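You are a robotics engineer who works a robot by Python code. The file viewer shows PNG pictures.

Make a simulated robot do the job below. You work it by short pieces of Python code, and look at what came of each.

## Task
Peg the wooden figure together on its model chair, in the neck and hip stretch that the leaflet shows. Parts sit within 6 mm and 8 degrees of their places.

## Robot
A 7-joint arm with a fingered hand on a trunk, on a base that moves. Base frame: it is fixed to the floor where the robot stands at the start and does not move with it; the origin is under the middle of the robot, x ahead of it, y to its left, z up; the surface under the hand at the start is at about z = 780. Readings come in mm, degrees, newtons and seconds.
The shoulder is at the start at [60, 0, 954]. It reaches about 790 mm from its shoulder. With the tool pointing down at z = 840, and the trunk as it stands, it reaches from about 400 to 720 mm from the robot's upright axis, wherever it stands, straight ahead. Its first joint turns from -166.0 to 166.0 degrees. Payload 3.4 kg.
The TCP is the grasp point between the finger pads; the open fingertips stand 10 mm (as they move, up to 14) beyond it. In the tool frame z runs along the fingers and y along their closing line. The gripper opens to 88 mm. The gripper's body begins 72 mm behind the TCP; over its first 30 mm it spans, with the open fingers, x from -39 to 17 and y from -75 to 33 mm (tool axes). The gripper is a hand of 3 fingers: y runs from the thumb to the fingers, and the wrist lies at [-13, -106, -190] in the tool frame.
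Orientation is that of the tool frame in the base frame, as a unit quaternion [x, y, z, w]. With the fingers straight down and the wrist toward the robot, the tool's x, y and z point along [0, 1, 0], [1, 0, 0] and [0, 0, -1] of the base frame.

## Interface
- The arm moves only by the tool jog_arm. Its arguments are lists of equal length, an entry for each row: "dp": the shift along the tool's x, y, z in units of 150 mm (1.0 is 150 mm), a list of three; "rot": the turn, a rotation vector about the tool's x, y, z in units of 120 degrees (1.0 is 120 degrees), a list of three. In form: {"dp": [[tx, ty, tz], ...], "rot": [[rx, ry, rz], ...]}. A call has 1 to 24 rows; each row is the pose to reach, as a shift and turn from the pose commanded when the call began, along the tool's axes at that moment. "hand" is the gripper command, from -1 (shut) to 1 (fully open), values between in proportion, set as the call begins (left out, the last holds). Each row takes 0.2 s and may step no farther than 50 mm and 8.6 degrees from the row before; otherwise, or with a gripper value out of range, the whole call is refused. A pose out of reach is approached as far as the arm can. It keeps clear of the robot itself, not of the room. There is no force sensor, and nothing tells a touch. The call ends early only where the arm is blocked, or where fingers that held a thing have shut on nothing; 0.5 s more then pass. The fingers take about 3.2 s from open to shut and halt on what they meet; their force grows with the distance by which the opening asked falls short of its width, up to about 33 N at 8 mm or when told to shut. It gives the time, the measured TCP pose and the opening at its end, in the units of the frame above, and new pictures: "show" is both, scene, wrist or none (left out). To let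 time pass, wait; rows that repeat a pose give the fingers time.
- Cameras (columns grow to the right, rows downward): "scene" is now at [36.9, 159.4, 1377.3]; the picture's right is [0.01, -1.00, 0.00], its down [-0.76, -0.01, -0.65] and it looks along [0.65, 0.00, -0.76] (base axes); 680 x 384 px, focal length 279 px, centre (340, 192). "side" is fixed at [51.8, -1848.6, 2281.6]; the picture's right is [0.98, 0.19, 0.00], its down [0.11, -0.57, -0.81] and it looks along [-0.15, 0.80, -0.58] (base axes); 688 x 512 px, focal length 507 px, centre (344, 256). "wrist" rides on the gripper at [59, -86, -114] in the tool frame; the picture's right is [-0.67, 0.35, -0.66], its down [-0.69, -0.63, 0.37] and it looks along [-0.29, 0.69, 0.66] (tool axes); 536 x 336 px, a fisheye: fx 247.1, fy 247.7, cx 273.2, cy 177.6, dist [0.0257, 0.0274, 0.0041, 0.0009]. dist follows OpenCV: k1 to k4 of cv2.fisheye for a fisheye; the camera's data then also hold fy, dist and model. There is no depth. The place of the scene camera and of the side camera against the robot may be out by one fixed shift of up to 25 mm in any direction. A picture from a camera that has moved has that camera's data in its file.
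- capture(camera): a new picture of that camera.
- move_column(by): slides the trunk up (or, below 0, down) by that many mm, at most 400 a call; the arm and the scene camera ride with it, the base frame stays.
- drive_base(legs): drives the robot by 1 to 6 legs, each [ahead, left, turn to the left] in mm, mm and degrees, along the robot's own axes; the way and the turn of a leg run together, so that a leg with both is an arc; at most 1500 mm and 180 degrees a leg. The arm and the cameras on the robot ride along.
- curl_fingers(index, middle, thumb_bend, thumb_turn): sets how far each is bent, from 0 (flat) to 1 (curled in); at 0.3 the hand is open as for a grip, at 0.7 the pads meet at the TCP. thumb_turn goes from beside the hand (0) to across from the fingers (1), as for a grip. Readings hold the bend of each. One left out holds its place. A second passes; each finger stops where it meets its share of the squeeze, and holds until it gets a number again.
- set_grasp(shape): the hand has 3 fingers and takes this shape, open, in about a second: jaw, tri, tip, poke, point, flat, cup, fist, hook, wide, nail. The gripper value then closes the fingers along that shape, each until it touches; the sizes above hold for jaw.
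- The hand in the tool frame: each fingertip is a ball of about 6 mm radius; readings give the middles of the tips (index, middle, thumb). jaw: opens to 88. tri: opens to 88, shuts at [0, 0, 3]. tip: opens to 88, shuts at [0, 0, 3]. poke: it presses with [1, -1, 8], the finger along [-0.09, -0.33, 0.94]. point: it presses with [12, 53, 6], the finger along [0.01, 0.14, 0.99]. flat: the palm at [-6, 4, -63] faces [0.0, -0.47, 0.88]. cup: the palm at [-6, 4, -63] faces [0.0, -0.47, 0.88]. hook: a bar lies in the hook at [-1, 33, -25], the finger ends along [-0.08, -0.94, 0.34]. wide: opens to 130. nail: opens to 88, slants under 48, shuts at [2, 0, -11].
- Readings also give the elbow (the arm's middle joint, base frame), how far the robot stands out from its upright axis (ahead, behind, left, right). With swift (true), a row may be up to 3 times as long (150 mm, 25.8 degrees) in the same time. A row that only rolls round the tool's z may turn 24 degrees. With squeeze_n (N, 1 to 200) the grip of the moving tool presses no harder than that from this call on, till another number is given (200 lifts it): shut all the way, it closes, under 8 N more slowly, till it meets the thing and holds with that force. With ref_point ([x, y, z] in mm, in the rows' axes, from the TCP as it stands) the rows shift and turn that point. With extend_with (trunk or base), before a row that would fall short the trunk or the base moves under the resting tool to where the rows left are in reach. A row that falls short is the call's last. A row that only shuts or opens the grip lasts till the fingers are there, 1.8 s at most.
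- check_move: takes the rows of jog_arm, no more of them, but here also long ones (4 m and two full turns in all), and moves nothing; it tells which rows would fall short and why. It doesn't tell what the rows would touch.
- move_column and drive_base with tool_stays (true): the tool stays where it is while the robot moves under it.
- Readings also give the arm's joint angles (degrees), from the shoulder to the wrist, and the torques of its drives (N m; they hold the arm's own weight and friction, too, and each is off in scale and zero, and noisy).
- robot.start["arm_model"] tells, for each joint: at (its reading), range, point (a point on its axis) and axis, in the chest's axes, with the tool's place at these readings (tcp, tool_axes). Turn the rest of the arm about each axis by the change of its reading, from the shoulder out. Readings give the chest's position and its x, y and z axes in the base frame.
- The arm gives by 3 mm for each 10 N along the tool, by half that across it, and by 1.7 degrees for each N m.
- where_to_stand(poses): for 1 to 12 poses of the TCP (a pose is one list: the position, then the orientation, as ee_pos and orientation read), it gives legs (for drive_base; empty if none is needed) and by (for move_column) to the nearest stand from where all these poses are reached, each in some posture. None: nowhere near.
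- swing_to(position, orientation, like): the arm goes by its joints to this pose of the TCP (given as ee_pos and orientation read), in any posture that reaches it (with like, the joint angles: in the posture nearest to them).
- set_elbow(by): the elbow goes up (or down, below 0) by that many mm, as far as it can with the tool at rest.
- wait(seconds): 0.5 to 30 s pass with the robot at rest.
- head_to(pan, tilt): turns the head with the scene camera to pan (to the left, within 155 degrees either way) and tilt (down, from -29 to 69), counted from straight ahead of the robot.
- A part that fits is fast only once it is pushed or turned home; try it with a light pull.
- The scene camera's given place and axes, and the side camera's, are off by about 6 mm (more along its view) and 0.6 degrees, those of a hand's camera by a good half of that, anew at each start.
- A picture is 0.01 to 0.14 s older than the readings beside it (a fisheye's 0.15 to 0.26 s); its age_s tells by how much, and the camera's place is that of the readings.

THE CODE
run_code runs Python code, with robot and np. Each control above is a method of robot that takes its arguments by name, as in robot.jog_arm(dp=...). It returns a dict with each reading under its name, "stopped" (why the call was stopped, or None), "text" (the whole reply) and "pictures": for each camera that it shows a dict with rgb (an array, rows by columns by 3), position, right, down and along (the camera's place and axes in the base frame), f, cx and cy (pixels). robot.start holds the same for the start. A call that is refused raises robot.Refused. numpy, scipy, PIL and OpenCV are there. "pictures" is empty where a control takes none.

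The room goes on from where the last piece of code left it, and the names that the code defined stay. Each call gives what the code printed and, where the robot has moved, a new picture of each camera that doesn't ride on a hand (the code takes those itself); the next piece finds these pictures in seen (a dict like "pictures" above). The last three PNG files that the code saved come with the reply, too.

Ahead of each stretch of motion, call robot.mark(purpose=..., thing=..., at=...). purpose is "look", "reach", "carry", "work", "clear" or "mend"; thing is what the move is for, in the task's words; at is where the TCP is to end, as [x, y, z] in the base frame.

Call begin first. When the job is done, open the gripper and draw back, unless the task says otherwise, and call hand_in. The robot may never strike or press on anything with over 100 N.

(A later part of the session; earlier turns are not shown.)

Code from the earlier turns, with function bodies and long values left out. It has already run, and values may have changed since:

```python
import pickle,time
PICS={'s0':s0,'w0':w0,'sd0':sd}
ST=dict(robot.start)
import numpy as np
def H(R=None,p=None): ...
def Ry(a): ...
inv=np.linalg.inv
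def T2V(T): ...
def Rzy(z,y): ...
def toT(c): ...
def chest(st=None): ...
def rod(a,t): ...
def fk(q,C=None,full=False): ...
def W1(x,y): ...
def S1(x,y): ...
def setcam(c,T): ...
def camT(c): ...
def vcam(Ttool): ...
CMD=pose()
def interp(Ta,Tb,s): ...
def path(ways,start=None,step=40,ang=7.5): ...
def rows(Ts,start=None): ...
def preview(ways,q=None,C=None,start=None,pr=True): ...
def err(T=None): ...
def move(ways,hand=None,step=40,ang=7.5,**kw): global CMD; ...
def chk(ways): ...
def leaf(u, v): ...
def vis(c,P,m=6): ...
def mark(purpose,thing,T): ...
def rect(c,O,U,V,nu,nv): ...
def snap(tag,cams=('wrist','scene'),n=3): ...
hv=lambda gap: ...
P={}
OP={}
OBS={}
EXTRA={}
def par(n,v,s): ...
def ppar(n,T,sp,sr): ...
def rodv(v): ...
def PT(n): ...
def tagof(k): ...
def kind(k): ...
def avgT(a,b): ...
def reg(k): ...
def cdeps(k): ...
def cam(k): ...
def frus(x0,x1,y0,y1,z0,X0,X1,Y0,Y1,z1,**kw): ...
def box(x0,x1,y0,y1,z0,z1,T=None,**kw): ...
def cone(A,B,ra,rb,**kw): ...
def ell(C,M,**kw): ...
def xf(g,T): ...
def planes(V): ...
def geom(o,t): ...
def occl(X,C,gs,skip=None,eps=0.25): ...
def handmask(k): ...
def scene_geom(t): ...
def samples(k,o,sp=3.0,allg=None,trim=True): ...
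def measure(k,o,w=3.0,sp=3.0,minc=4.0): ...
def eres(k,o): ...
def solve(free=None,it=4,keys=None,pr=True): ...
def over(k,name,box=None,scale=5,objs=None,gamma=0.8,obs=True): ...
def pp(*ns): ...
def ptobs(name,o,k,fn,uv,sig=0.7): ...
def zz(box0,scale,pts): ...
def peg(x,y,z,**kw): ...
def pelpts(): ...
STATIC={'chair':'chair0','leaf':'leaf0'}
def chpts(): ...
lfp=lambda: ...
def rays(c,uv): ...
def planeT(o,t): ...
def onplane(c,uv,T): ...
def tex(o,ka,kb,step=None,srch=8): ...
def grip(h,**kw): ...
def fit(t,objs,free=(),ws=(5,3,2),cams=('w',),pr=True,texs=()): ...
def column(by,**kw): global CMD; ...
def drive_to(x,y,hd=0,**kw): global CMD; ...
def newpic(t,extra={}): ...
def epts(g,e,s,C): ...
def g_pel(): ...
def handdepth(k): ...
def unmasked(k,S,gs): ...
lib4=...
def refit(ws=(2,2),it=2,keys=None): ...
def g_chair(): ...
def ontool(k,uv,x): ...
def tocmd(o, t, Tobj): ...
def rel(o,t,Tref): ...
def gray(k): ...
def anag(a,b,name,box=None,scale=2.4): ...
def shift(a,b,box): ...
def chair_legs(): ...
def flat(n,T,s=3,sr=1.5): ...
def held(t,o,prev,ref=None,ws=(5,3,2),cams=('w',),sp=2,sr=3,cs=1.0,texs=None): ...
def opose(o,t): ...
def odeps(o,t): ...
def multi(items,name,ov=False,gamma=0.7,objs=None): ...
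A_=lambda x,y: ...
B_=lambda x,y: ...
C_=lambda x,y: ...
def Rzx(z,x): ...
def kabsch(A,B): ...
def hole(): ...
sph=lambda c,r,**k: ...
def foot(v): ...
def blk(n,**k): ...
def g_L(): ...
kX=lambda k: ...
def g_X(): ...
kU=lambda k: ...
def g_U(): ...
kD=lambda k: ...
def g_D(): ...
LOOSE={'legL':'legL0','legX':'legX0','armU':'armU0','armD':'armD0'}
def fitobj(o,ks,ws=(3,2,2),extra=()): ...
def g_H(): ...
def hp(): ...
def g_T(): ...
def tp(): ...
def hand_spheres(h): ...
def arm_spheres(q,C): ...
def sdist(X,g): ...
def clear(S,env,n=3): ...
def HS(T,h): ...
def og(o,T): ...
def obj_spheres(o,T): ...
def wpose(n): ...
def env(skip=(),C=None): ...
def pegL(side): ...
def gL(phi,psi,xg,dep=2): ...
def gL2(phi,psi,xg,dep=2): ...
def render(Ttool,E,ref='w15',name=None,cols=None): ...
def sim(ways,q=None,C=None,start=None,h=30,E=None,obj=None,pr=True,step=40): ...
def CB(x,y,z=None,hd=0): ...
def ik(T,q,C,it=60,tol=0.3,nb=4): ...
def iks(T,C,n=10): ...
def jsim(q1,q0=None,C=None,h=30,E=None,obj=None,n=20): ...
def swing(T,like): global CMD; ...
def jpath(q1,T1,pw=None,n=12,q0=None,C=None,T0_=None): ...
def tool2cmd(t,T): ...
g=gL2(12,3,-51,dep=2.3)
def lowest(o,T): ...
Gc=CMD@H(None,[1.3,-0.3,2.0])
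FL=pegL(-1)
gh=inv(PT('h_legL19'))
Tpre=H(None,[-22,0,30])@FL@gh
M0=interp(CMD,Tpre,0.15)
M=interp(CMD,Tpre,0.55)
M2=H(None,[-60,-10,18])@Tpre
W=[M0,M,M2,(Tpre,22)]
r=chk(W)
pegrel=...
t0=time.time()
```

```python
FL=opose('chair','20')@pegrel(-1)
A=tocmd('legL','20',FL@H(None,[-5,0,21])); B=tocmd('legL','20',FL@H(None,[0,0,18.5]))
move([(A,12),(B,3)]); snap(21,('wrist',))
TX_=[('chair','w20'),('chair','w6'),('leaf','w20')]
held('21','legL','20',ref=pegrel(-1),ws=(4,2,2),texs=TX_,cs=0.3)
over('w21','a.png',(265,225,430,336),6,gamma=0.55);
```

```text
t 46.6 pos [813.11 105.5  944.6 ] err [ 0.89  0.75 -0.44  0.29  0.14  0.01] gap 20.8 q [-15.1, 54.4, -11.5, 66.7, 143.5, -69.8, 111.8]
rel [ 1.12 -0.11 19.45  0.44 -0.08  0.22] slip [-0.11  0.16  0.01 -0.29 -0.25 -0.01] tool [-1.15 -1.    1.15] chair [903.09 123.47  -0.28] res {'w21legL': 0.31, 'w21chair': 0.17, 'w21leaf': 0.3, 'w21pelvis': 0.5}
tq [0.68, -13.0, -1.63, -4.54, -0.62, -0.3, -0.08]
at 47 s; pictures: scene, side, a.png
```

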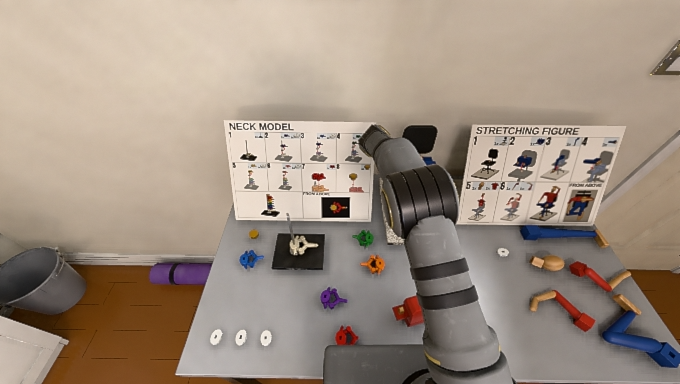

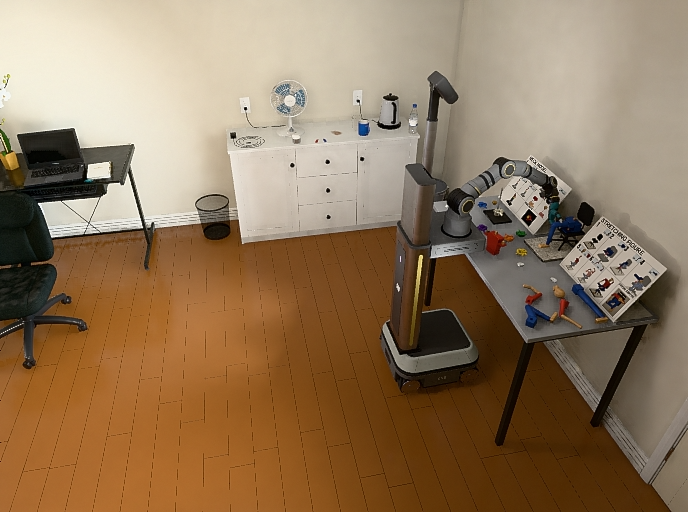

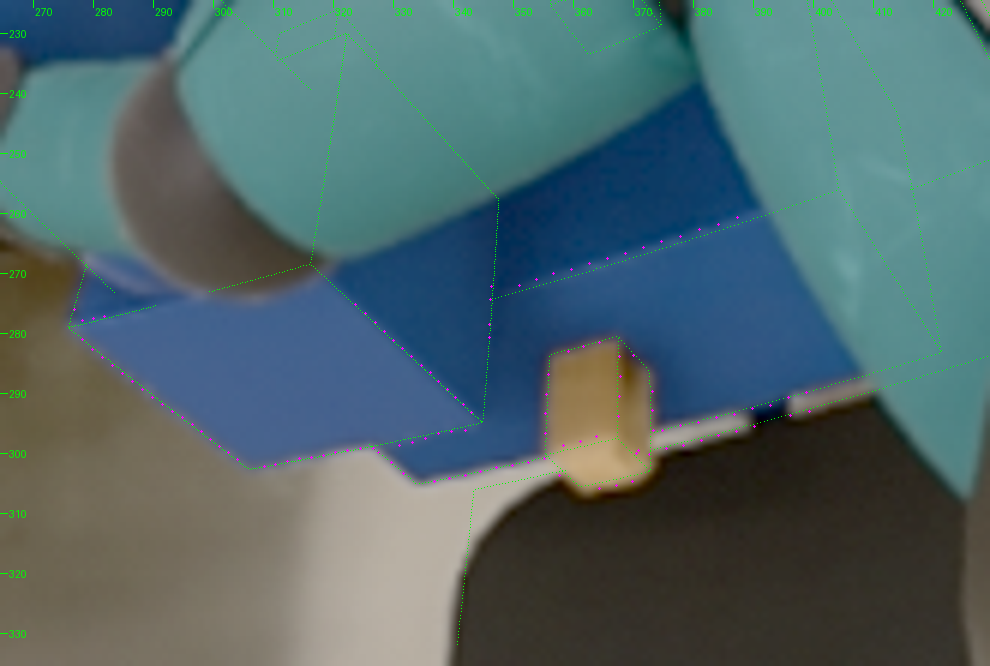

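```python
def force(t0,t1=None,pt=None):
    a=PICS['w'+t0]['st']; b=ST if t1 is None else PICS['w'+t1]['st']
    T,Pj,A=fk(b['joint angles'],chest(b),True); p=T[:3,3] if pt is None else pt
    J=np.cross(A,p-Pj)/1000; d=np.array(b['joint torques'])-a['joint torques']; w=1/np.array([.25,.3,.2,.15,.05,.06,.04])
    return -np.linalg.lstsq(J*w[:,None],d*w,rcond=None)[0]
FL=opose('chair','21')@pegrel(-1)
A=tocmd('legL','21',FL@H(None,[0,0,17])); B=tocmd('legL','21',FL@H(None,[0,0,10.5]))
move([(A,3),(B,2.2)]); snap(22,('wrist',))
held('22','legL','21',ref=pegrel(-1),ws=(5,3,2),texs=TX_,cs=0.5); print('F',force('21'))
```

```text
t 47.8 pos [810.12 105.19 935.7 ] err [-0.8  -0.02 -0.47  0.06  0.03  0.22] gap 20.8 q [-15.5, 55.5, -11.7, 67.0, 143.0, -69.2, 113.0]
rel [ 1.41 -0.19 11.06 -0.06  0.02 -0.59] slip [ 0.03 -0.13  0.65  0.    0.79  0.04] tool [ 0.34 -0.02  0.99] chair [903.02 123.71  -0.23] res {'w22legL': 0.4, 'w22chair': 0.18, 'w22leaf': 0.25, 'w22pelvis': 0.59}
tq [-0.06, -13.08, -1.73, -4.22, -0.52, -0.26, -0.04]
F [ 0.21 -0.47  0.26]
at 48 s; pictures: scene, side
```

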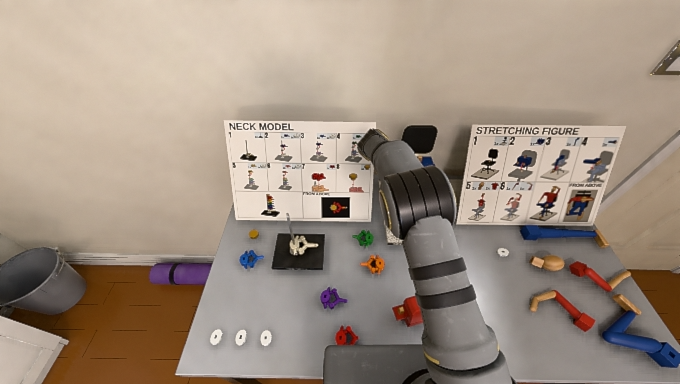

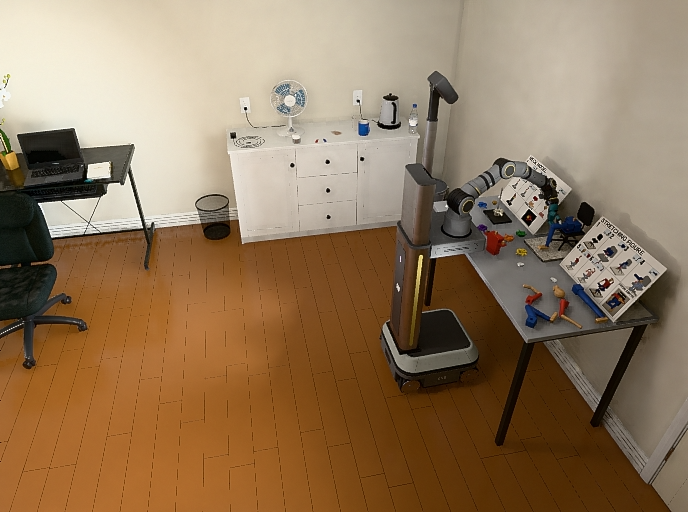

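```python
B=tocmd('legL','21',FL@H(None,[0.2,0,3.0]))
move([(B,2.5)]); snap(23,('wrist',))
held('23','legL','22',ref=pegrel(-1),ws=(5,3,2),texs=TX_,cs=0.5); print('F',force('21'))
over('w23','a.png',(190,60,430,336),3.5,gamma=0.6);
```

```text
t 49.1 pos [811.96 106.12 928.3 ] err [ 1.02  0.89 -0.37 -0.04 -0.03  0.12] gap 20.8 q [-15.4, 56.5, -11.6, 66.8, 142.9, -68.6, 113.6]
rel [ 1.7  -0.32  2.89  0.12 -0.07 -0.42] slip [-0.02  0.02 -0.09 -0.14 -0.24  0.07] tool [-0.2  -0.77  1.19] chair [903.   123.83  -0.21] res {'w23legL': 0.41, 'w23chair': 0.21, 'w23leaf': 0.22, 'w23pelvis': 0.92}
tq [0.35, -13.12, -1.62, -4.6, -0.55, -0.2, -0.07]
F [-0.25 -0.43  0.17]
at 49 s; pictures: scene, side, a.png
```

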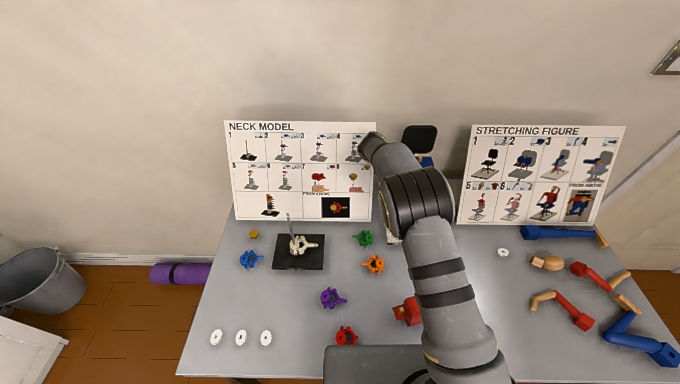

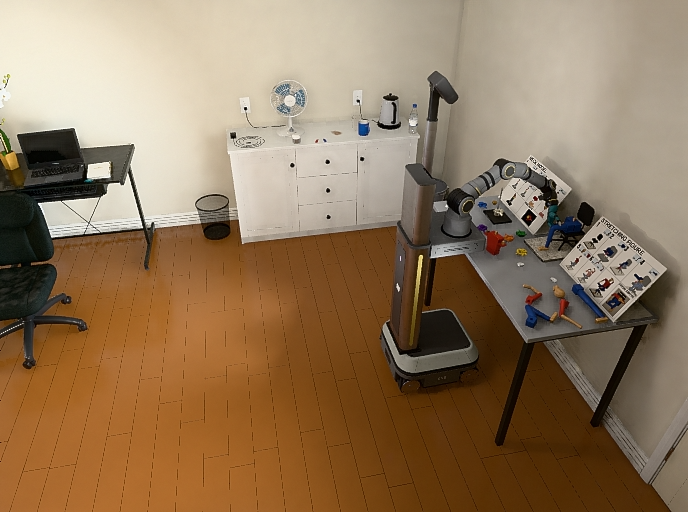

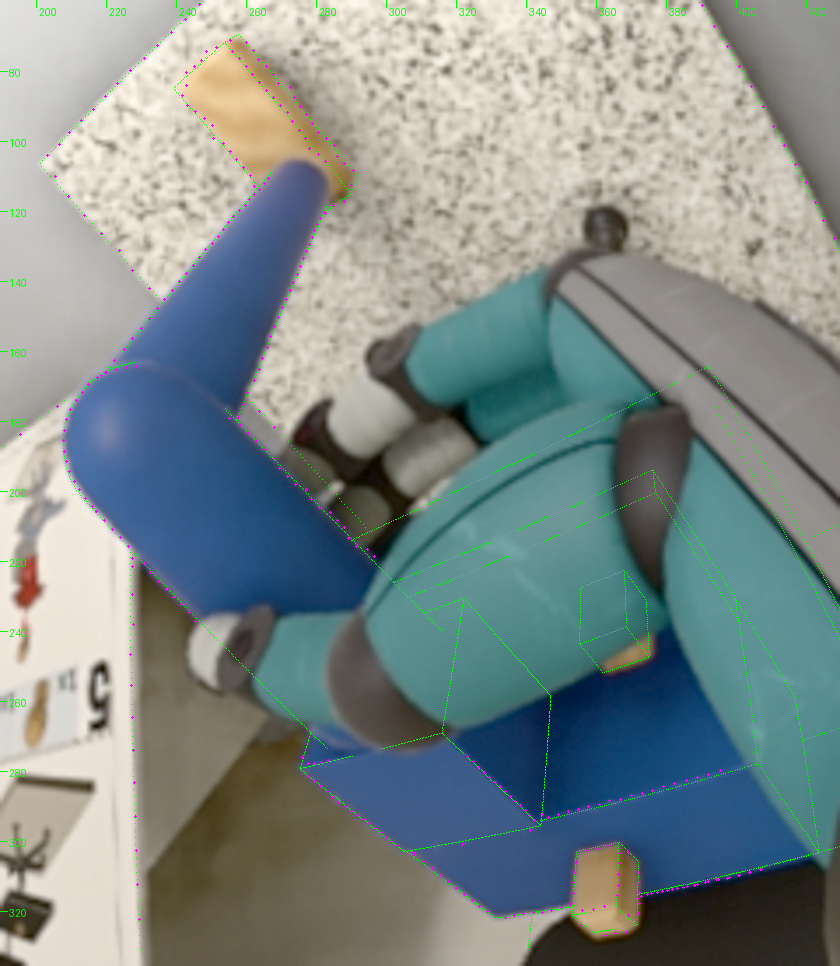

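```python
B=tocmd('legL','21',FL@H(Ry(1.5),[0.2,0,-2.5]))
mark('work','press the bent leg home',B)
move([(B,2.0)]); snap(24,('wrist',))
held('24','legL','23',ref=pegrel(-1),ws=(5,3,2),texs=TX_,cs=0.5); print('F',force('21'),ST['fingertips'])
print('foot gap',lowest('legL',inv(opose('chair','24'))@opose('legL','24')).min()+P['ch'][7])
```

```text
t 50.1 pos [811.67 104.72 924.  ] err [ 0.39 -0.52 -0.52 -0.09 -0.11  0.14] gap 20.8 q [-15.0, 57.7, -11.2, 65.2, 143.2, -69.9, 112.4]
rel [ 1.75 -0.21 -0.53 -0.18  0.09 -0.04] slip [-0.13 -1.28 -0.82  0.33 -0.52  1.15] tool [0.24 0.01 0.65] chair [902.89 123.83  -0.23] res {'w24legL': 0.35, 'w24chair': 0.24, 'w24leaf': 0.21, 'w24pelvis': 0.79}
tq [-0.06, -12.63, -1.38, -4.42, -0.38, -0.24, -0.11]
F [ 0.17 -0.98  0.62] [[4.8, 17.1, 2.9], [-8.6, 17.6, 3.1], [-0.4, -18.2, 1.8]]
foot gap 4.283912079499842
at 50 s; pictures: scene, side
```

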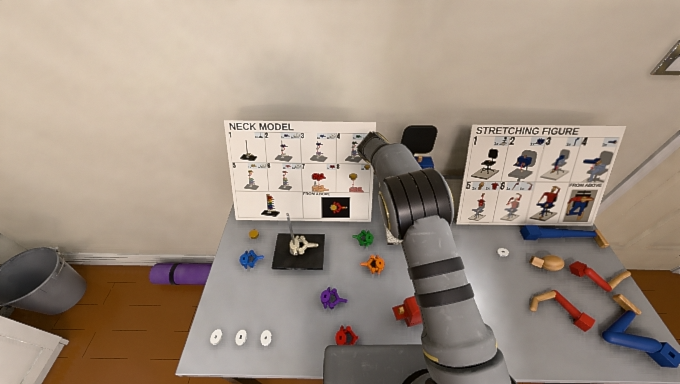

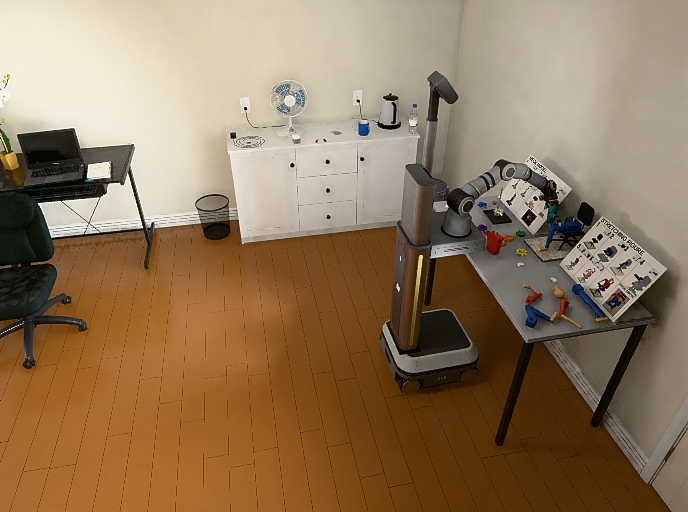

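```python
ppar('m_legL',inv(opose('chair','24'))@opose('legL','24'),2,3); STATIC['legL']='m_legL'
def gB(lean,x=-1,z=19): 
    R=Ry(-lean)@Rzy([0,0,-1],[0,-1,0]); return H(R,np.array([x,0,z])-R@[-1.5,0,3])
for lean in (10,20):
    G2=wpose('m_legL')@gB(lean); print(clear(HS(G2,30),env(),4),iks(G2,chest()))
G2=wpose('m_legL')@gB(15); P2=H(None,[-8,0,40])@G2
R1=H(None,[-4,0,0])@CMD@H(None,[0,0,-32]); R2=H(None,[-30,8,40])@R1
q=sim([R1,R2],h=28)
q2,e=ik(P2,[0,50,-10,60,140,-70,-65],chest()); print(q2,e)
W=jpath(q2,P2,q0=q,T0_=R2)
W=[H(None,np.sin(np.pi*(i+1)/len(W))*np.array([-10,0,15]))@w for i,w in enumerate(W)]
print([w[:3,3].round() for w in W[::4]])
q=sim([R1,R2]+W+[G2],h=30)
```

```text
[(1.6, 'pelvis', 28), (6.8, 'legL', 28), (16.9, 'chairlegs', 28), (18.8, 'chair', 14)] [array([ -1.,  49.,   0.,  67., 137., -63., -66.]), array([ -1.,  49.,   0.,  67., -43.,  63., 114.]), array([ -33.,   66.,  -62.,   67., -160.,  -58.,  -96.])]
[(1.7, 'pelvis', 28), (6.8, 'legL', 28), (17.2, 'chairlegs', 28), (17.5, 'chair', 14)] [array([ -1.,  43.,   0.,  81., 129., -52., -51.]), array([ -1.,  43.,   0.,  81., -51.,  52., 129.]), array([ -40.,   64.,  -65.,   81., -158.,  -44.,  -92.])]
rows 3 err 0.1 jump 7.0 q [-14.  46.  -0.  76. 136. -76. 119.] lo [-15.  46. -11.  64. 136. -76. 112.] hi [-14.  58.  -0.  76. 143. -70. 119.]
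    [((11.1, 0, 23), ('hand', 'chair')), ((18.1, 1, 0), ('hand', 'legL')), ((20.8, 0, 20), ('hand', 'pelvis')), ((34.0, 0, 47), ('hand', 'leaf2'))]
[ -2.49  40.35  -1.96  76.01 136.69 -59.61 -62.54] 0.018081775785082327
[array([782., 140., 973.]), array([803., 126., 984.]), array([823., 118., 989.]), array([840., 115., 989.]), array([850., 113., 983.]), array([854., 108., 976.])]
rows 29 err 0.1 jump 7.9 q [ -1.  46.  -0.  74. 134. -57. -59.] lo [-15.  39. -11.  64. 134. -76. -62.] hi [ -1.  58.   1.  79. 143. -57. 119.]
    [((1.6, 28, 28), ('hand', 'pelvis')), ((6.8, 28, 28), ('hand', 'legL')), ((11.2, 0, 23), ('hand', 'chair')), ((17.0, 28, 28), ('hand', 'chairlegs')), ((34.0, 0, 47), ('hand', 'leaf2'))]
at 50 s; pictures: none, as the robot has not moved
```

```python
G2=wpose('m_legL')@gB(15,z=21)
mark('clear','bent leg',R2); grip(hv(43))
mark('reach','hip block of the bent leg, to press it home',G2)
move([(R1,16),R2]+W); snap(25)
def look(t,prev,free=(),objs=None,texs=None,ws=(5,3,2),cams=('w',),cs=1.0,loose=False):
    flat('chair'+t,opose('chair',prev),cs,cs*0.5); STATIC['chair']='chair'+t; newpic(t,LOOSE if loose else {})
    fit(t,objs or list(STATIC),['chair'+t]+list(free),texs=texs or [('chair','w6'),('chair','w20'),('leaf','w3')],ws=ws,cams=cams,pr=False)
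    print('tool',P['tool'+t],'chair',T2V(opose('chair',t))[[0,1,5]],'res',{k+oo:round(float(np.median(np.abs(eres(k,oo)))),2) for k,oo in OBS if tagof(k)==t}); pp(*free)
look('25','24',['m_legL']); print(T2V(inv(pegrel(-1))@PT('m_legL')))
over('w25','a.png',(130,100,380,336),5,gamma=0.6);
```

```text
t 51.5 stopped None gap 42.9 tips [[4.9, 28.2, 4.5], [-9.3, 27.4, 2.8], [0.2, -28.9, 2.6]] err [-0.76  0.1   0.58  0.04  0.09  0.41]
t 58.5 pos [855.39 103.1  970.6 ] err [ 0.12 -0.28 -0.7  -0.12  0.14 -0.19] gap 43.1 q [7.6, 41.1, 13.0, 76.1, 126.5, -63.8, -58.3]
tool [-0.39  0.29  0.39 -0.09  0.05 -0.06] chair [903.46 123.65  -0.45] res {'w25chair': 0.47, 'w25leaf': 0.5, 'w25pelvis': 0.44, 'w25legL': 0.33}
m_legL [-38.87 -21.51   6.78  -0.71   0.63  -0.74] +- [0.13 0.29 0.44 0.16 0.15 0.18]
[ 2.61 -1.   -0.94 -0.89 -0.77 -0.64]
at 58 s; pictures: scene, side, a.png
```

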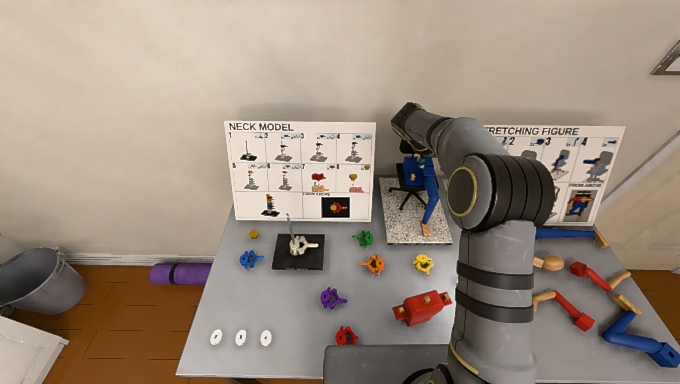

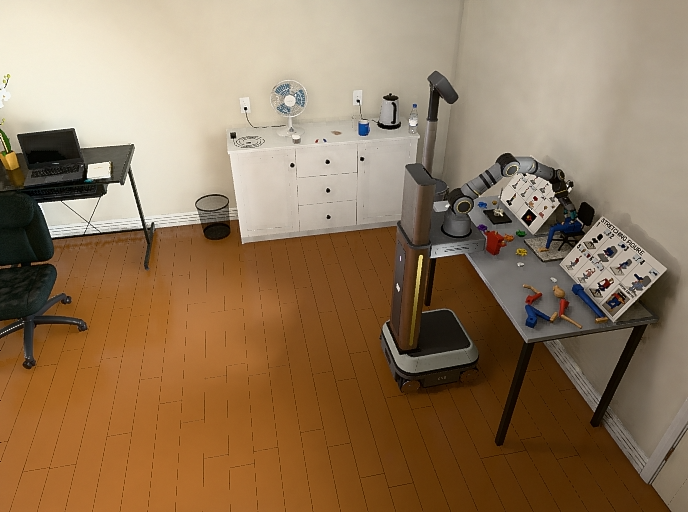

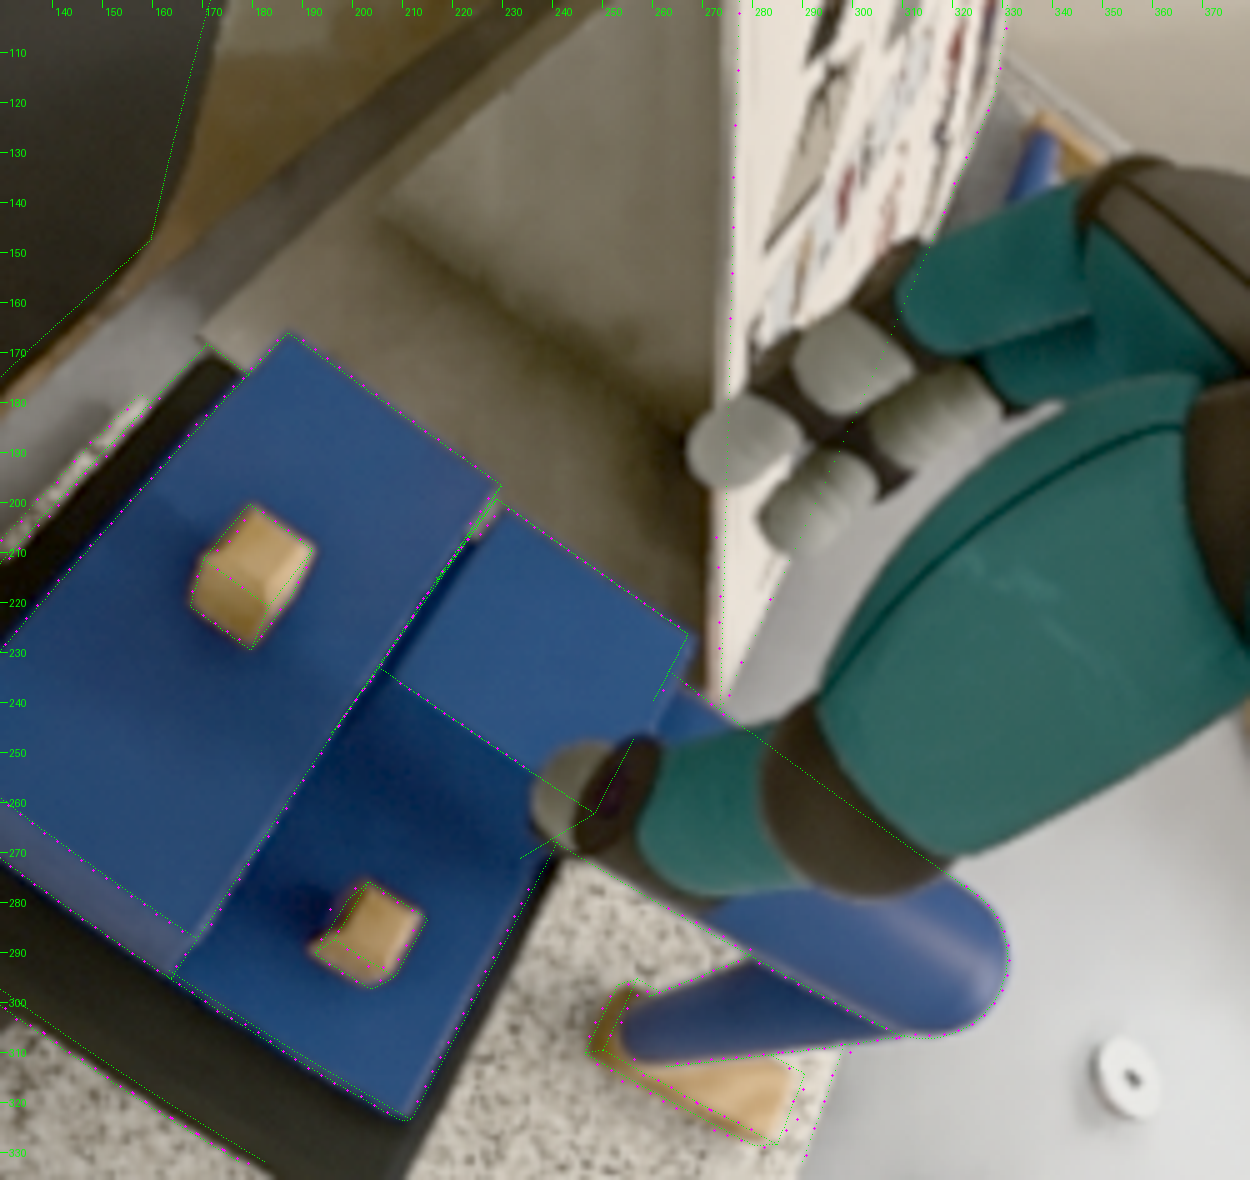

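```python
P['m_legL'][0]-=1.2
for w in (2.5,2):
    for k in ('w25','w23','w21','w20','w15'):
        for o in ('pelvis','chair','legL'):
            if (k,o) in OBS: measure(k,o,w=w)
    solve(it=2,pr=False)
pp('TC','chair25','m_pelvis','pel','peg','lblk','ch','m_legL'); print(T2V(inv(pegrel(-1))@PT('m_legL')),rel('legL','24',opose('chair','24')@pegrel(-1)))
over('w25','a.png',(130,150,350,336),5,gamma=0.6);
G2=tool2cmd('25',wpose('m_legL')@gB(15,x=-2,z=21))
move([(H(None,[-3,0,18])@G2,22),(G2,9)]); grip(-1,squeeze_n=200); snap(26,('wrist',))
STATIC.pop('legL'); OP[('legL','25')]='m_legL'
def held0(t,o,prev,ref=None,texs=None,ws=(5,3,2),cs=1,objs=None,loose=False):
    reg('w'+t); n='h_%s%s'%(o,t); ppar(n,inv(PT('tool'+t))@opose(o,prev),3,4)
    flat('chair'+t,wpose(STATIC['chair']),cs,cs*0.5); STATIC['chair']='chair'+t; newpic(t,{**(LOOSE if loose else {}),o:n})
    fit(t,[o]+(objs or list(STATIC)),[n,'chair'+t],texs=texs or [('chair','w6'),('chair','w20'),('leaf','w3')],ws=ws,pr=False)
    print('rel',rel(o,t,opose('chair',t)@(np.eye(4) if ref is None else ref)),'slip',P[n],'tool',P['tool'+t][:3],'chair',T2V(opose('chair',t))[[0,1,5]],'res',{k+oo:round(float(np.median(np.abs(eres(k,oo)))),2) for k,oo in OBS if tagof(k)==t})
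held0('26','legL','25',pegrel(-1)); print('F',force('25'))
```

```text
TC [  59.79  -87.48 -112.81  -40.99   46.57  130.51] +- [0.18 0.21 0.27 0.05 0.04 0.05]
chair25 [903.19 123.47 901.48  -0.25  -0.12  -0.35] +- [0.29 0.3  0.37 0.05 0.05 0.1 ]
m_pelvis [-0.41  0.13  0.13  0.16  0.16 -0.02] +- [0.27 0.1  0.34 0.09 0.11 0.1 ]
pel [19.99 19.78 39.62 40.07 59.45  6.42 40.14 20.88] +- [0.1  0.08 0.06 0.15 0.11 0.14 0.1  0.04]
peg [ 4.88 14.6 ] +- [0.02 0.08]
lblk [18.05 16.72 32.41] +- [0.07 0.04 0.16]
ch [ 66.36  38.86  56.32  15.01 187.22  72.18  94.45 105.79  15.37  50.15   7.11  49.14  25.4  122.97] +- [0.31 0.31 0.11 0.69 0.24 0.37 0.11 0.35 0.16 0.41 0.66 0.15 0.41 0.34]
m_legL [-39.25 -21.05   7.02  -0.52  -0.01  -0.51] +- [0.29 0.32 0.57 0.17 0.23 0.2 ]
[ 1.28 -0.29  0.42 -0.68 -0.17 -0.49] [ 0.5   0.06  0.45 -0.16  1.27 -0.08]
t 59.9 pos [862.62 103.38 933.2 ] err [-0.43 -0.02 -0.44  0.25  0.15  0.13] gap 43.1 q [6.7, 45.4, 11.8, 76.2, 123.7, -59.7, -53.2]
t 61.3 stopped None gap 23.9 tips [[7.5, 20.5, 3.0], [-8.9, 20.5, 3.5], [-0.1, -19.2, 1.9]] err [ 0.25 -1.2  -0.44  0.25  0.15  0.13]
rel [ 1.24 -1.15 -0.56 -0.73  0.69 -2.09] slip [-0.42  0.44  0.62 -0.38 -0.88  1.92] tool [ 0.22  0.15 -0.29] chair [903.35 123.69  -0.76] res {'w26legL': 0.4, 'w26chair': 0.66, 'w26leaf': 0.31, 'w26pelvis': 0.29}
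F [-0.83 -1.11 -0.89]
at 61 s; pictures: scene, side, a.png
```

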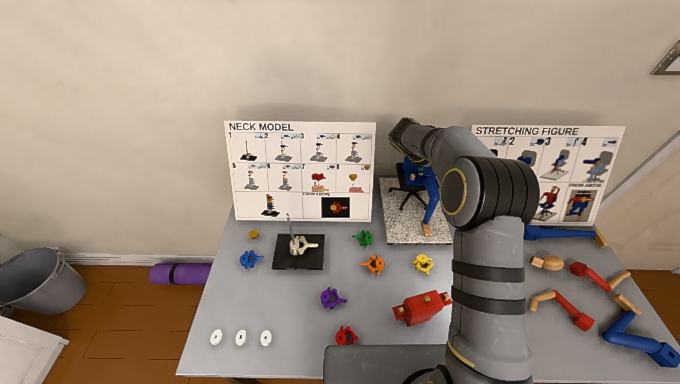

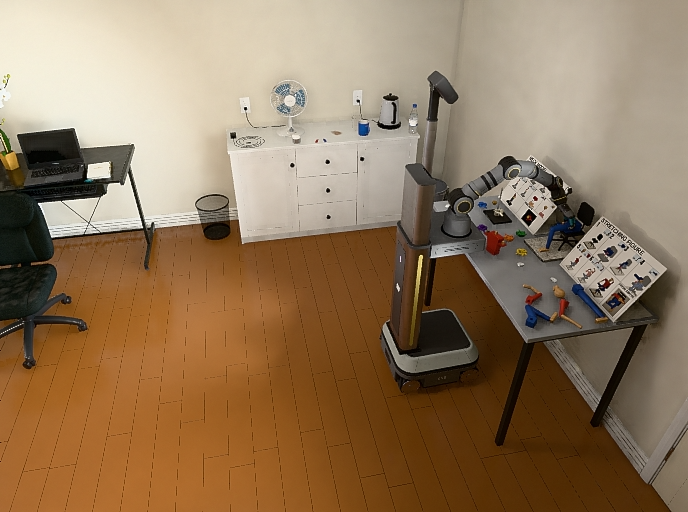

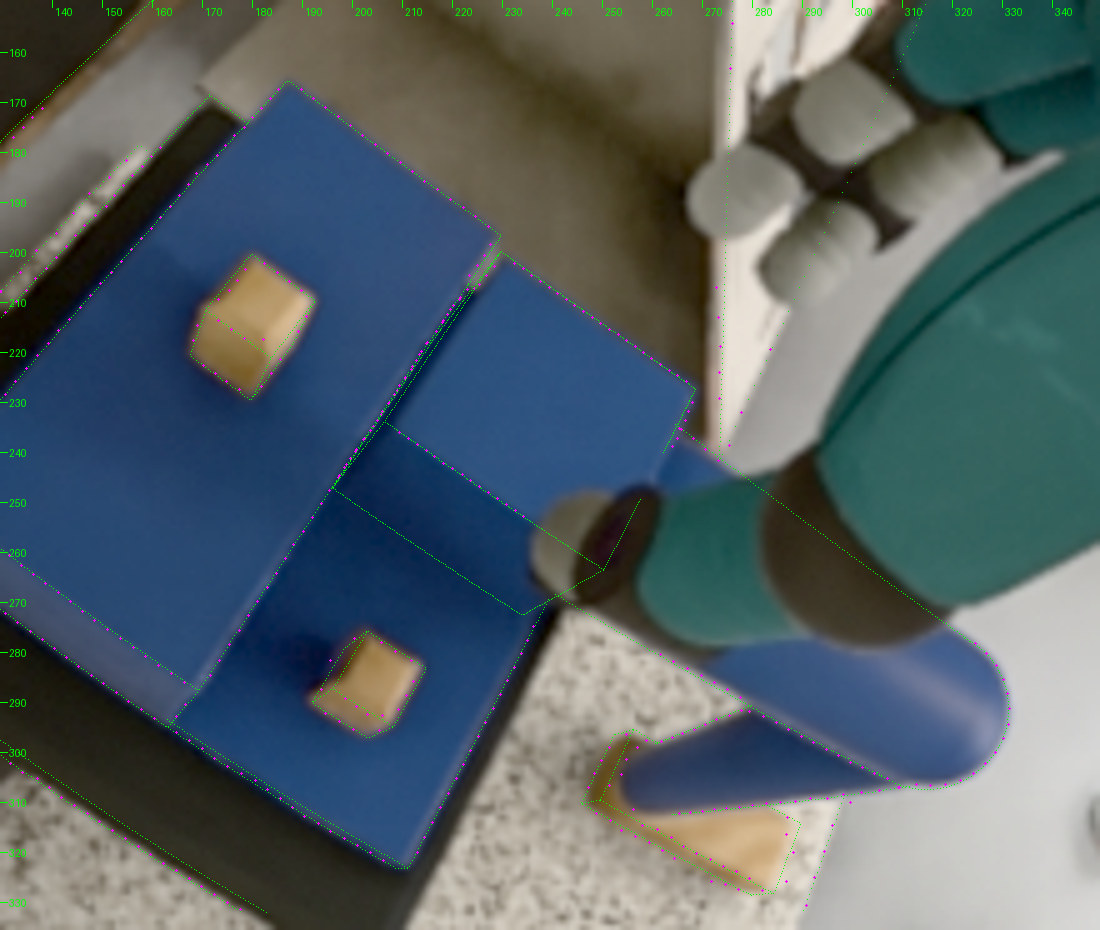

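```python
N0=CMD.copy()
mark('work','press the bent leg home',H(None,[0,0,-2])@N0)
move([(H(None,[-0.5,0,-12])@N0,3)]); snap(27,('wrist',))
TX_=[('chair','w25'),('chair','w20')]
held('27','legL','26',ref=pegrel(-1),ws=(4,2,2),texs=TX_,cs=0.5); print('F',force('26'))
over('w27','a.png',(130,100,380,336),4,gamma=0.6);
```

```text
t 62.9 pos [862.3  103.63 932.3 ] err [-0.25  0.23 10.66  0.08 -0.53  0.25] gap 24.7 q [6.6, 45.6, 11.6, 76.7, 123.0, -58.7, -52.2]
rel [ 2.65  0.21  0.81 -1.06 -0.84 -0.76] slip [ 3.24 -1.62 -2.74  0.23  0.92 -1.59] tool [-0.57 -0.35 -0.39] chair [903.42 123.95  -0.41] res {'w27legL': 0.73, 'w27chair': 0.42, 'w27leaf': 0.35, 'w27pelvis': 0.29}
tq [0.08, -1.32, 1.06, 2.07, 1.67, -0.22, -0.29]
F [ 3.12  0.11 18.91]
at 63 s; pictures: scene, side, a.png
```

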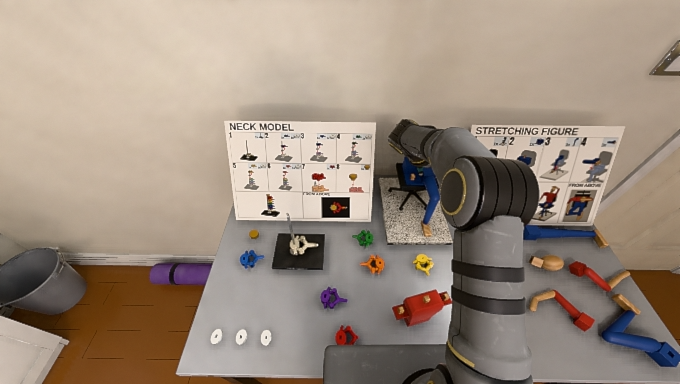

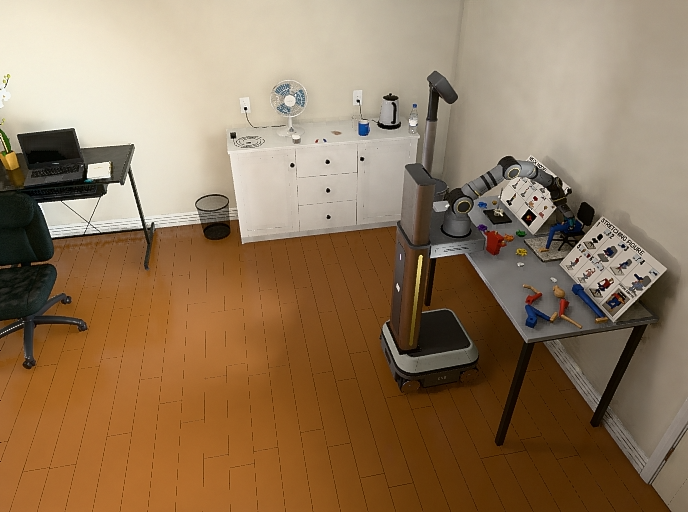

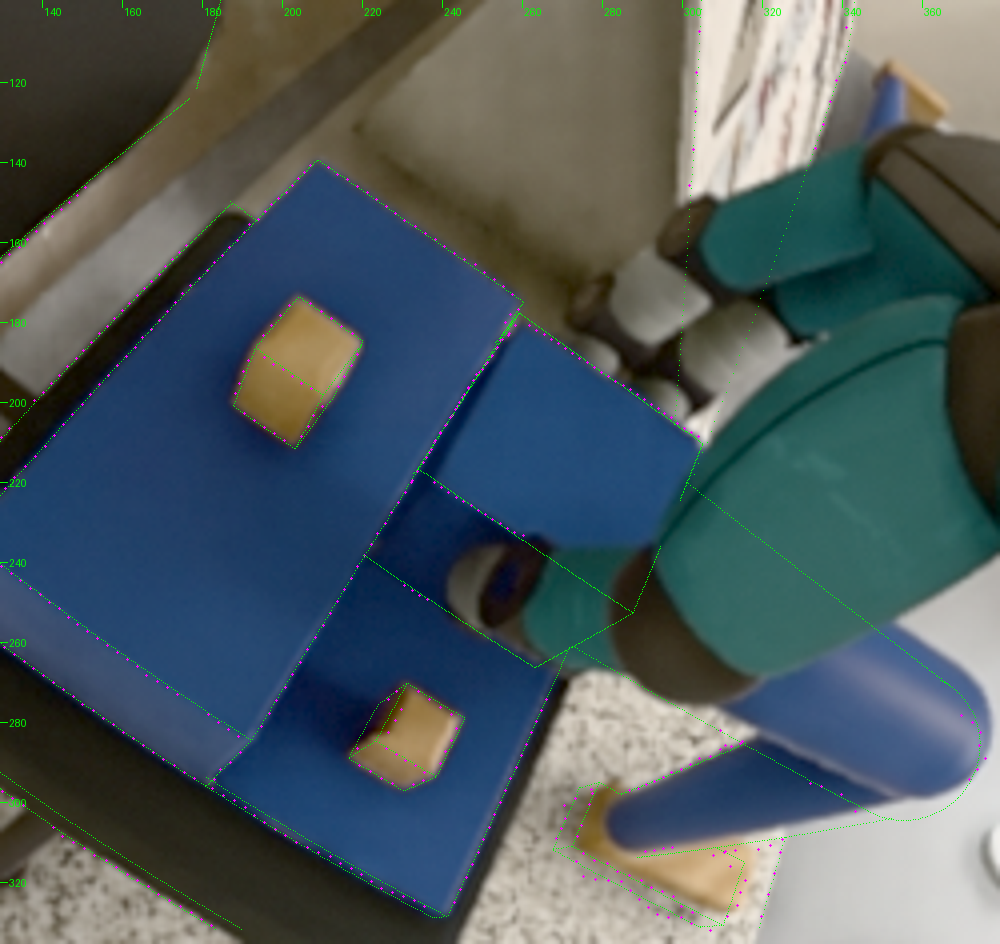

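```python
i0=lib4.index('def measure')
lib8='''
CLS={'pelvis':'bbwww','legL':'bbbbbw','legX':'bbbbbwbb','armU':'rrrrwww','armD':'rrrrwwwrr','head':'www','torso':'rrrrrrwww'}
def cfeat(pr,cl):
    R,G,B=pr[:,0],pr[:,1],pr[:,2]
    if cl=='b': return ((B-R)/(B+R+20)).clip(-0.05,0.45)
    if cl=='r': return ((R-G)/(R+G+20)).clip(0,0.5)
    return ((R-B)/(R+B+20)).clip(-0.05,0.45)
'''+lib4[i0:].replace("""        pk=[i""","""        cl=CLS[o][int(r[0])] if o in CLS and r[7] and not allg[o][int(r[0])].get('ghost') else None
        bo=np.ones(len(ts))
        if cl:
            f=cfeat(pr,cl); df=-gaussian_filter1d(f,2.4,order=1)*4; gr=np.hypot(gr,df.clip(0)*120); bo=1+40*gaussian_filter1d(df,3).clip(0)
        pk=[i""").replace("gr[i]**0.7*","gr[i]**0.7*bo[i]*")
open('lib8.py','w').write(lib8); exec(lib8)
for t,p in (('26','25'),('27','26')):
    n='h_legL'+t; ppar(n,inv(PT('tool'+t))@opose('chair',t)@pegrel(-1),1,3)
    fit(t,['legL','pelvis','chair'],[n,'chair'+t],ws=(7,4,2,2),pr=False); print(t,rel('legL',t,opose('chair',t)@pegrel(-1)))
multi([('w26',(220,160,390,336),4),('w27',(220,160,390,336),4)],'a.png',True)
```

```text
26 [-0.02 -0.44 -0.17  0.18 -0.61 -0.58]
27 [ 0.37 -0.58 -0.22 -0.31 -0.15  2.3 ]
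at 63 s; pictures: a.png
```

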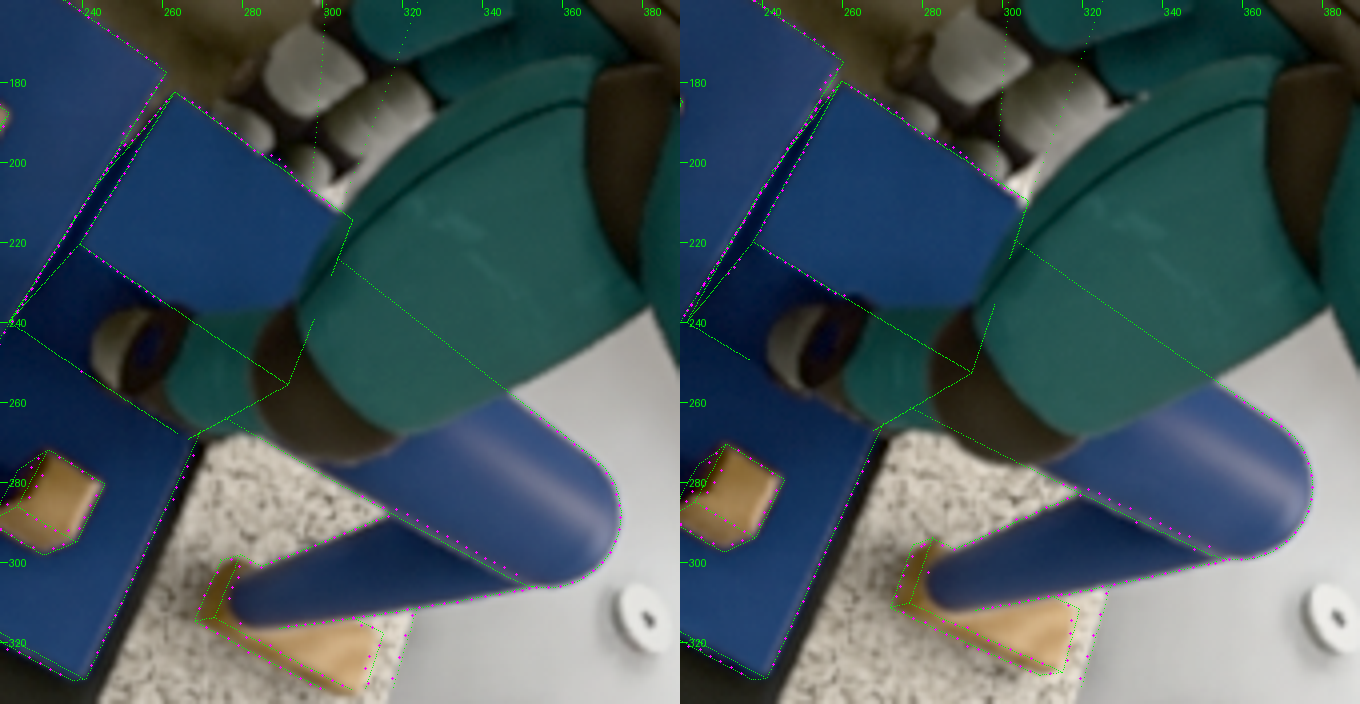

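```python
mark('work','light pull on the bent leg',N0)
move([(H(None,[0,0,2.5])@N0,5)]); snap(28,('wrist',))
held('28','legL','27',ref=pegrel(-1),ws=(7,4,2,2),texs=TX_,cs=0.5); print('F',force('26'),force('25'))
```

```text
t 63.9 pos [861.85 104.6  934.8 ] err [-1.2   1.2  -1.34  0.02  0.09 -0.04] gap 24.5 q [6.6, 45.3, 11.9, 76.2, 123.5, -60.0, -52.9]
rel [ 1.95 -0.65  0.52 -0.98 -0.09 -0.9 ] slip [-0.09  0.46  1.96 -1.46  0.38  2.95] tool [ 0.59 -0.44 -1.39] chair [903.15 124.51  -0.81] res {'w28legL': 0.34, 'w28chair': 0.67, 'w28leaf': 0.4, 'w28pelvis': 0.56}
tq [-0.34, -13.64, 0.82, -5.17, -0.51, 0.01, 0.05]
F [ 1.15 -0.12 -1.67] [ 0.32 -1.23 -2.56]
at 64 s; pictures: scene, side
```

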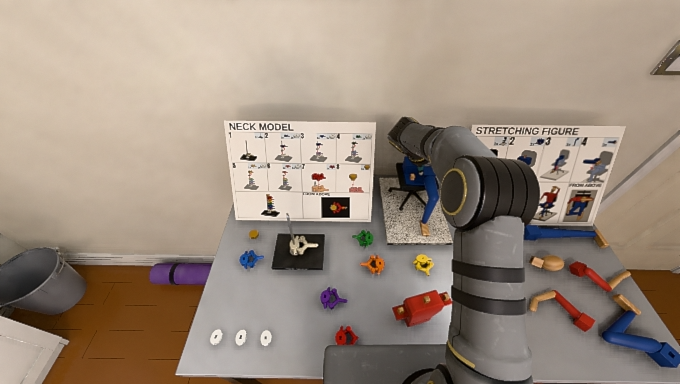

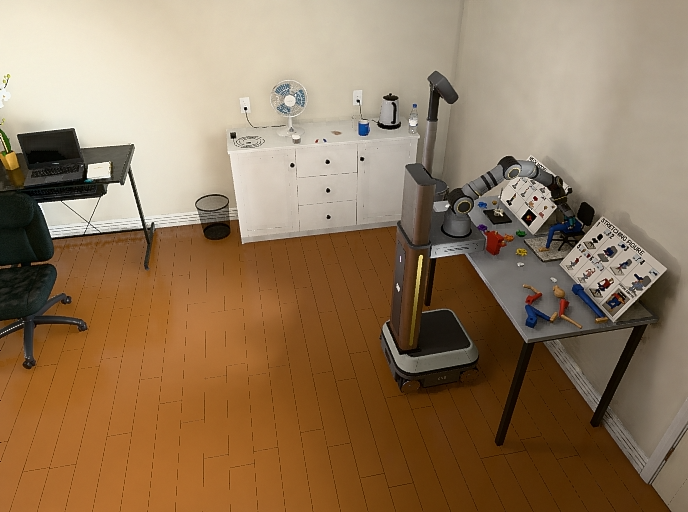

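```python
move([(H(None,[0,0,4.7])@N0,5)]); snap(29,('wrist',))
held('29','legL','28',ref=pegrel(-1),ws=(4,2,2),texs=TX_,cs=0.5); print('F',force('25'))
anag('w26','w29','a.png',(130,100,390,336),4)
```

```text
t 64.5 pos [863.12 103.26 937.  ] err [ 0.07 -0.14 -1.34  0.11 -0.04 -0.03] gap 24.5 q [6.7, 45.1, 12.0, 76.2, 123.6, -60.1, -53.1]
rel [ 2.57 -0.87  2.48 -1.23 -0.84 -1.45] slip [ 0.8   0.26  0.36 -0.31  0.51  0.4 ] tool [-0.84  0.31 -1.9 ] chair [903.46 124.26  -0.83] res {'w29legL': 0.36, 'w29chair': 0.64, 'w29leaf': 0.52, 'w29pelvis': 0.49}
tq [0.33, -14.25, 0.52, -5.37, -0.59, -0.03, 0.0]
F [ 0.38 -0.69 -3.09]
at 65 s; pictures: scene, side, a.png
```

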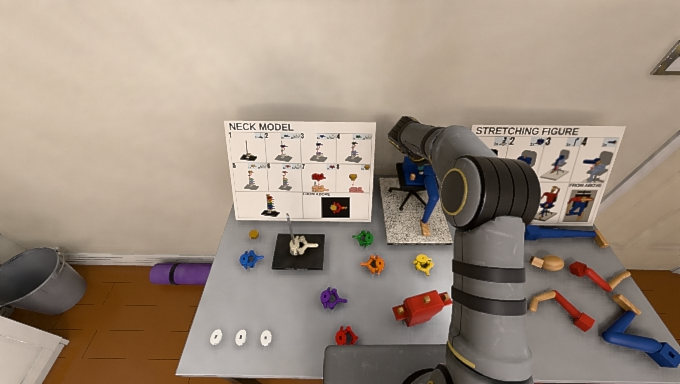

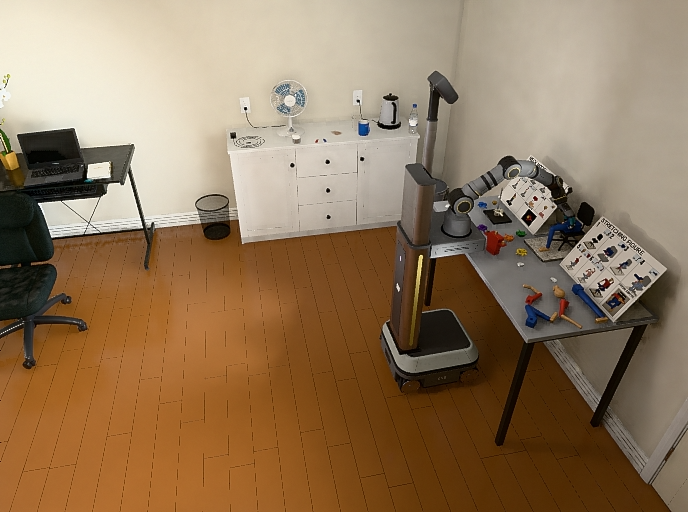

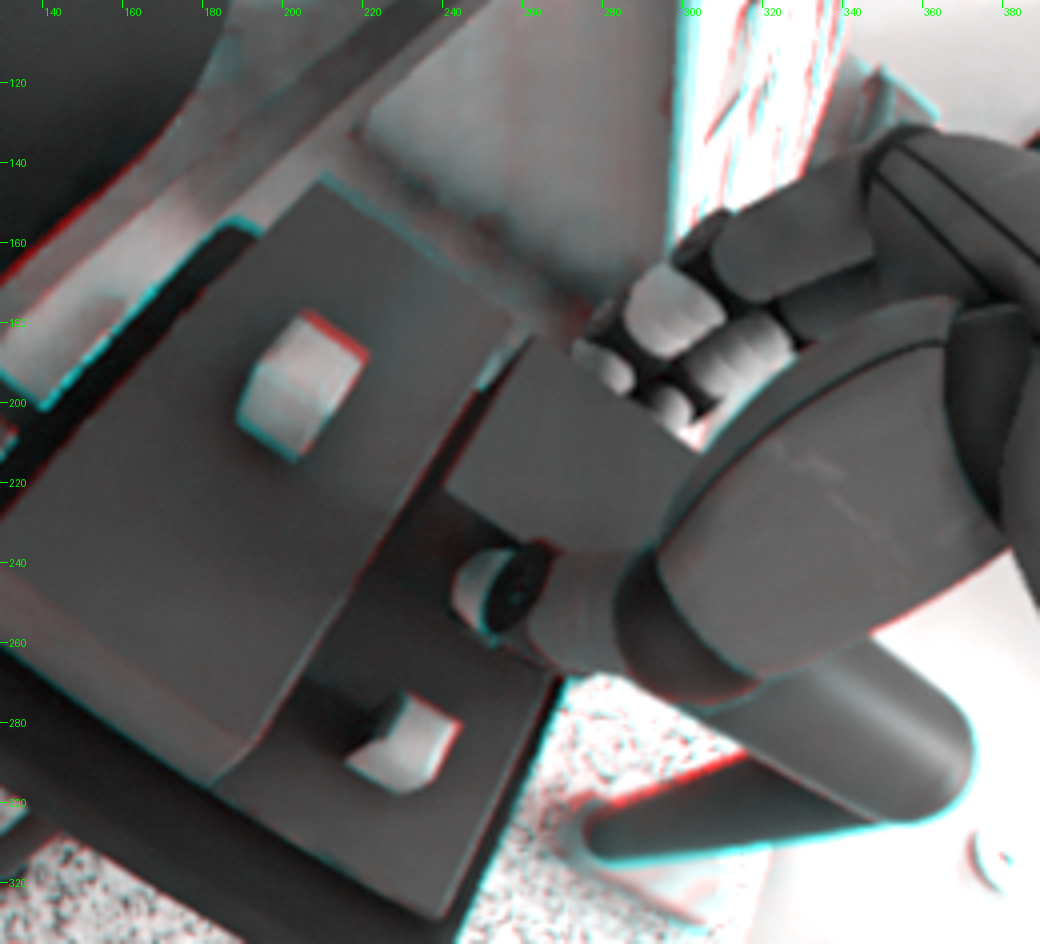

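```python
for t in ('26','27','28','29'):
    ppar('m_pelvis'+t,PT('m_pelvis'),1.5,2); OP[('pelvis',t)]='m_pelvis'+t; P['tool'+t][:]=0
    n='h_legL'+t; ppar(n,PT('h_legL26') if t!='27' else PT(n),1,3); flat('chair'+t,PT('chair25'),0.5,0.3)
    fit(t,['legL','pelvis','chair','leaf'],[n,'chair'+t,'m_pelvis'+t],ws=(4,2,2),pr=False,texs=TX_)
    v=P['pel']; print(t,'tool',P['tool'+t][:3],PT('tool'+t)[:3,3],'pel',T2V(PT('m_pelvis'+t)),'leg',rel('legL',t,opose('pelvis',t)@H(None,[-v[6],-v[7],v[5]])),P['chair'+t][[0,1,5]],[len(EXTRA[n][0]()) for n in EXTRA if n.endswith('w'+t)])
anag('w26','w29','a.png',None,2.5); over('w29','b.png',(0,0,536,336),2.5);
```

```text
26 tool [ 0.23  0.25 -0.14] [863.43 103.55 933.17] pel [ 0.09  1.13  1.4   0.78  0.07 -0.57] leg [-0.11 -1.1  -0.53 -0.42 -0.38 -0.59] [-0.11  0.27 -0.  ] [74]
27 tool [-0.4  -0.32  0.22] [862.53 103.28 931.47] pel [-0.34  1.14  1.65  0.58  0.1   0.06] leg [ 0.09 -0.98 -0.51 -0.72  0.09  2.12] [0.49 0.4  0.02] []
28 tool [ 0.95 -0.47 -0.38] [863.7  104.14 934.25] pel [-0.07  1.21  1.97  0.67  0.13 -0.58] leg [-0.1  -1.33 -0.29 -0.87 -0.73  0.15] [0.15 0.65 0.05] []
29 tool [-0.47 -0.08 -0.99] [863.71 103.61 936.31] pel [-0.05  1.19  1.83  0.7   0.58 -0.45] leg [ 0.23 -0.74  2.06 -0.77 -2.42  0.06] [0.3  0.12 0.04] []
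at 65 s; pictures: a.png, b.png
```

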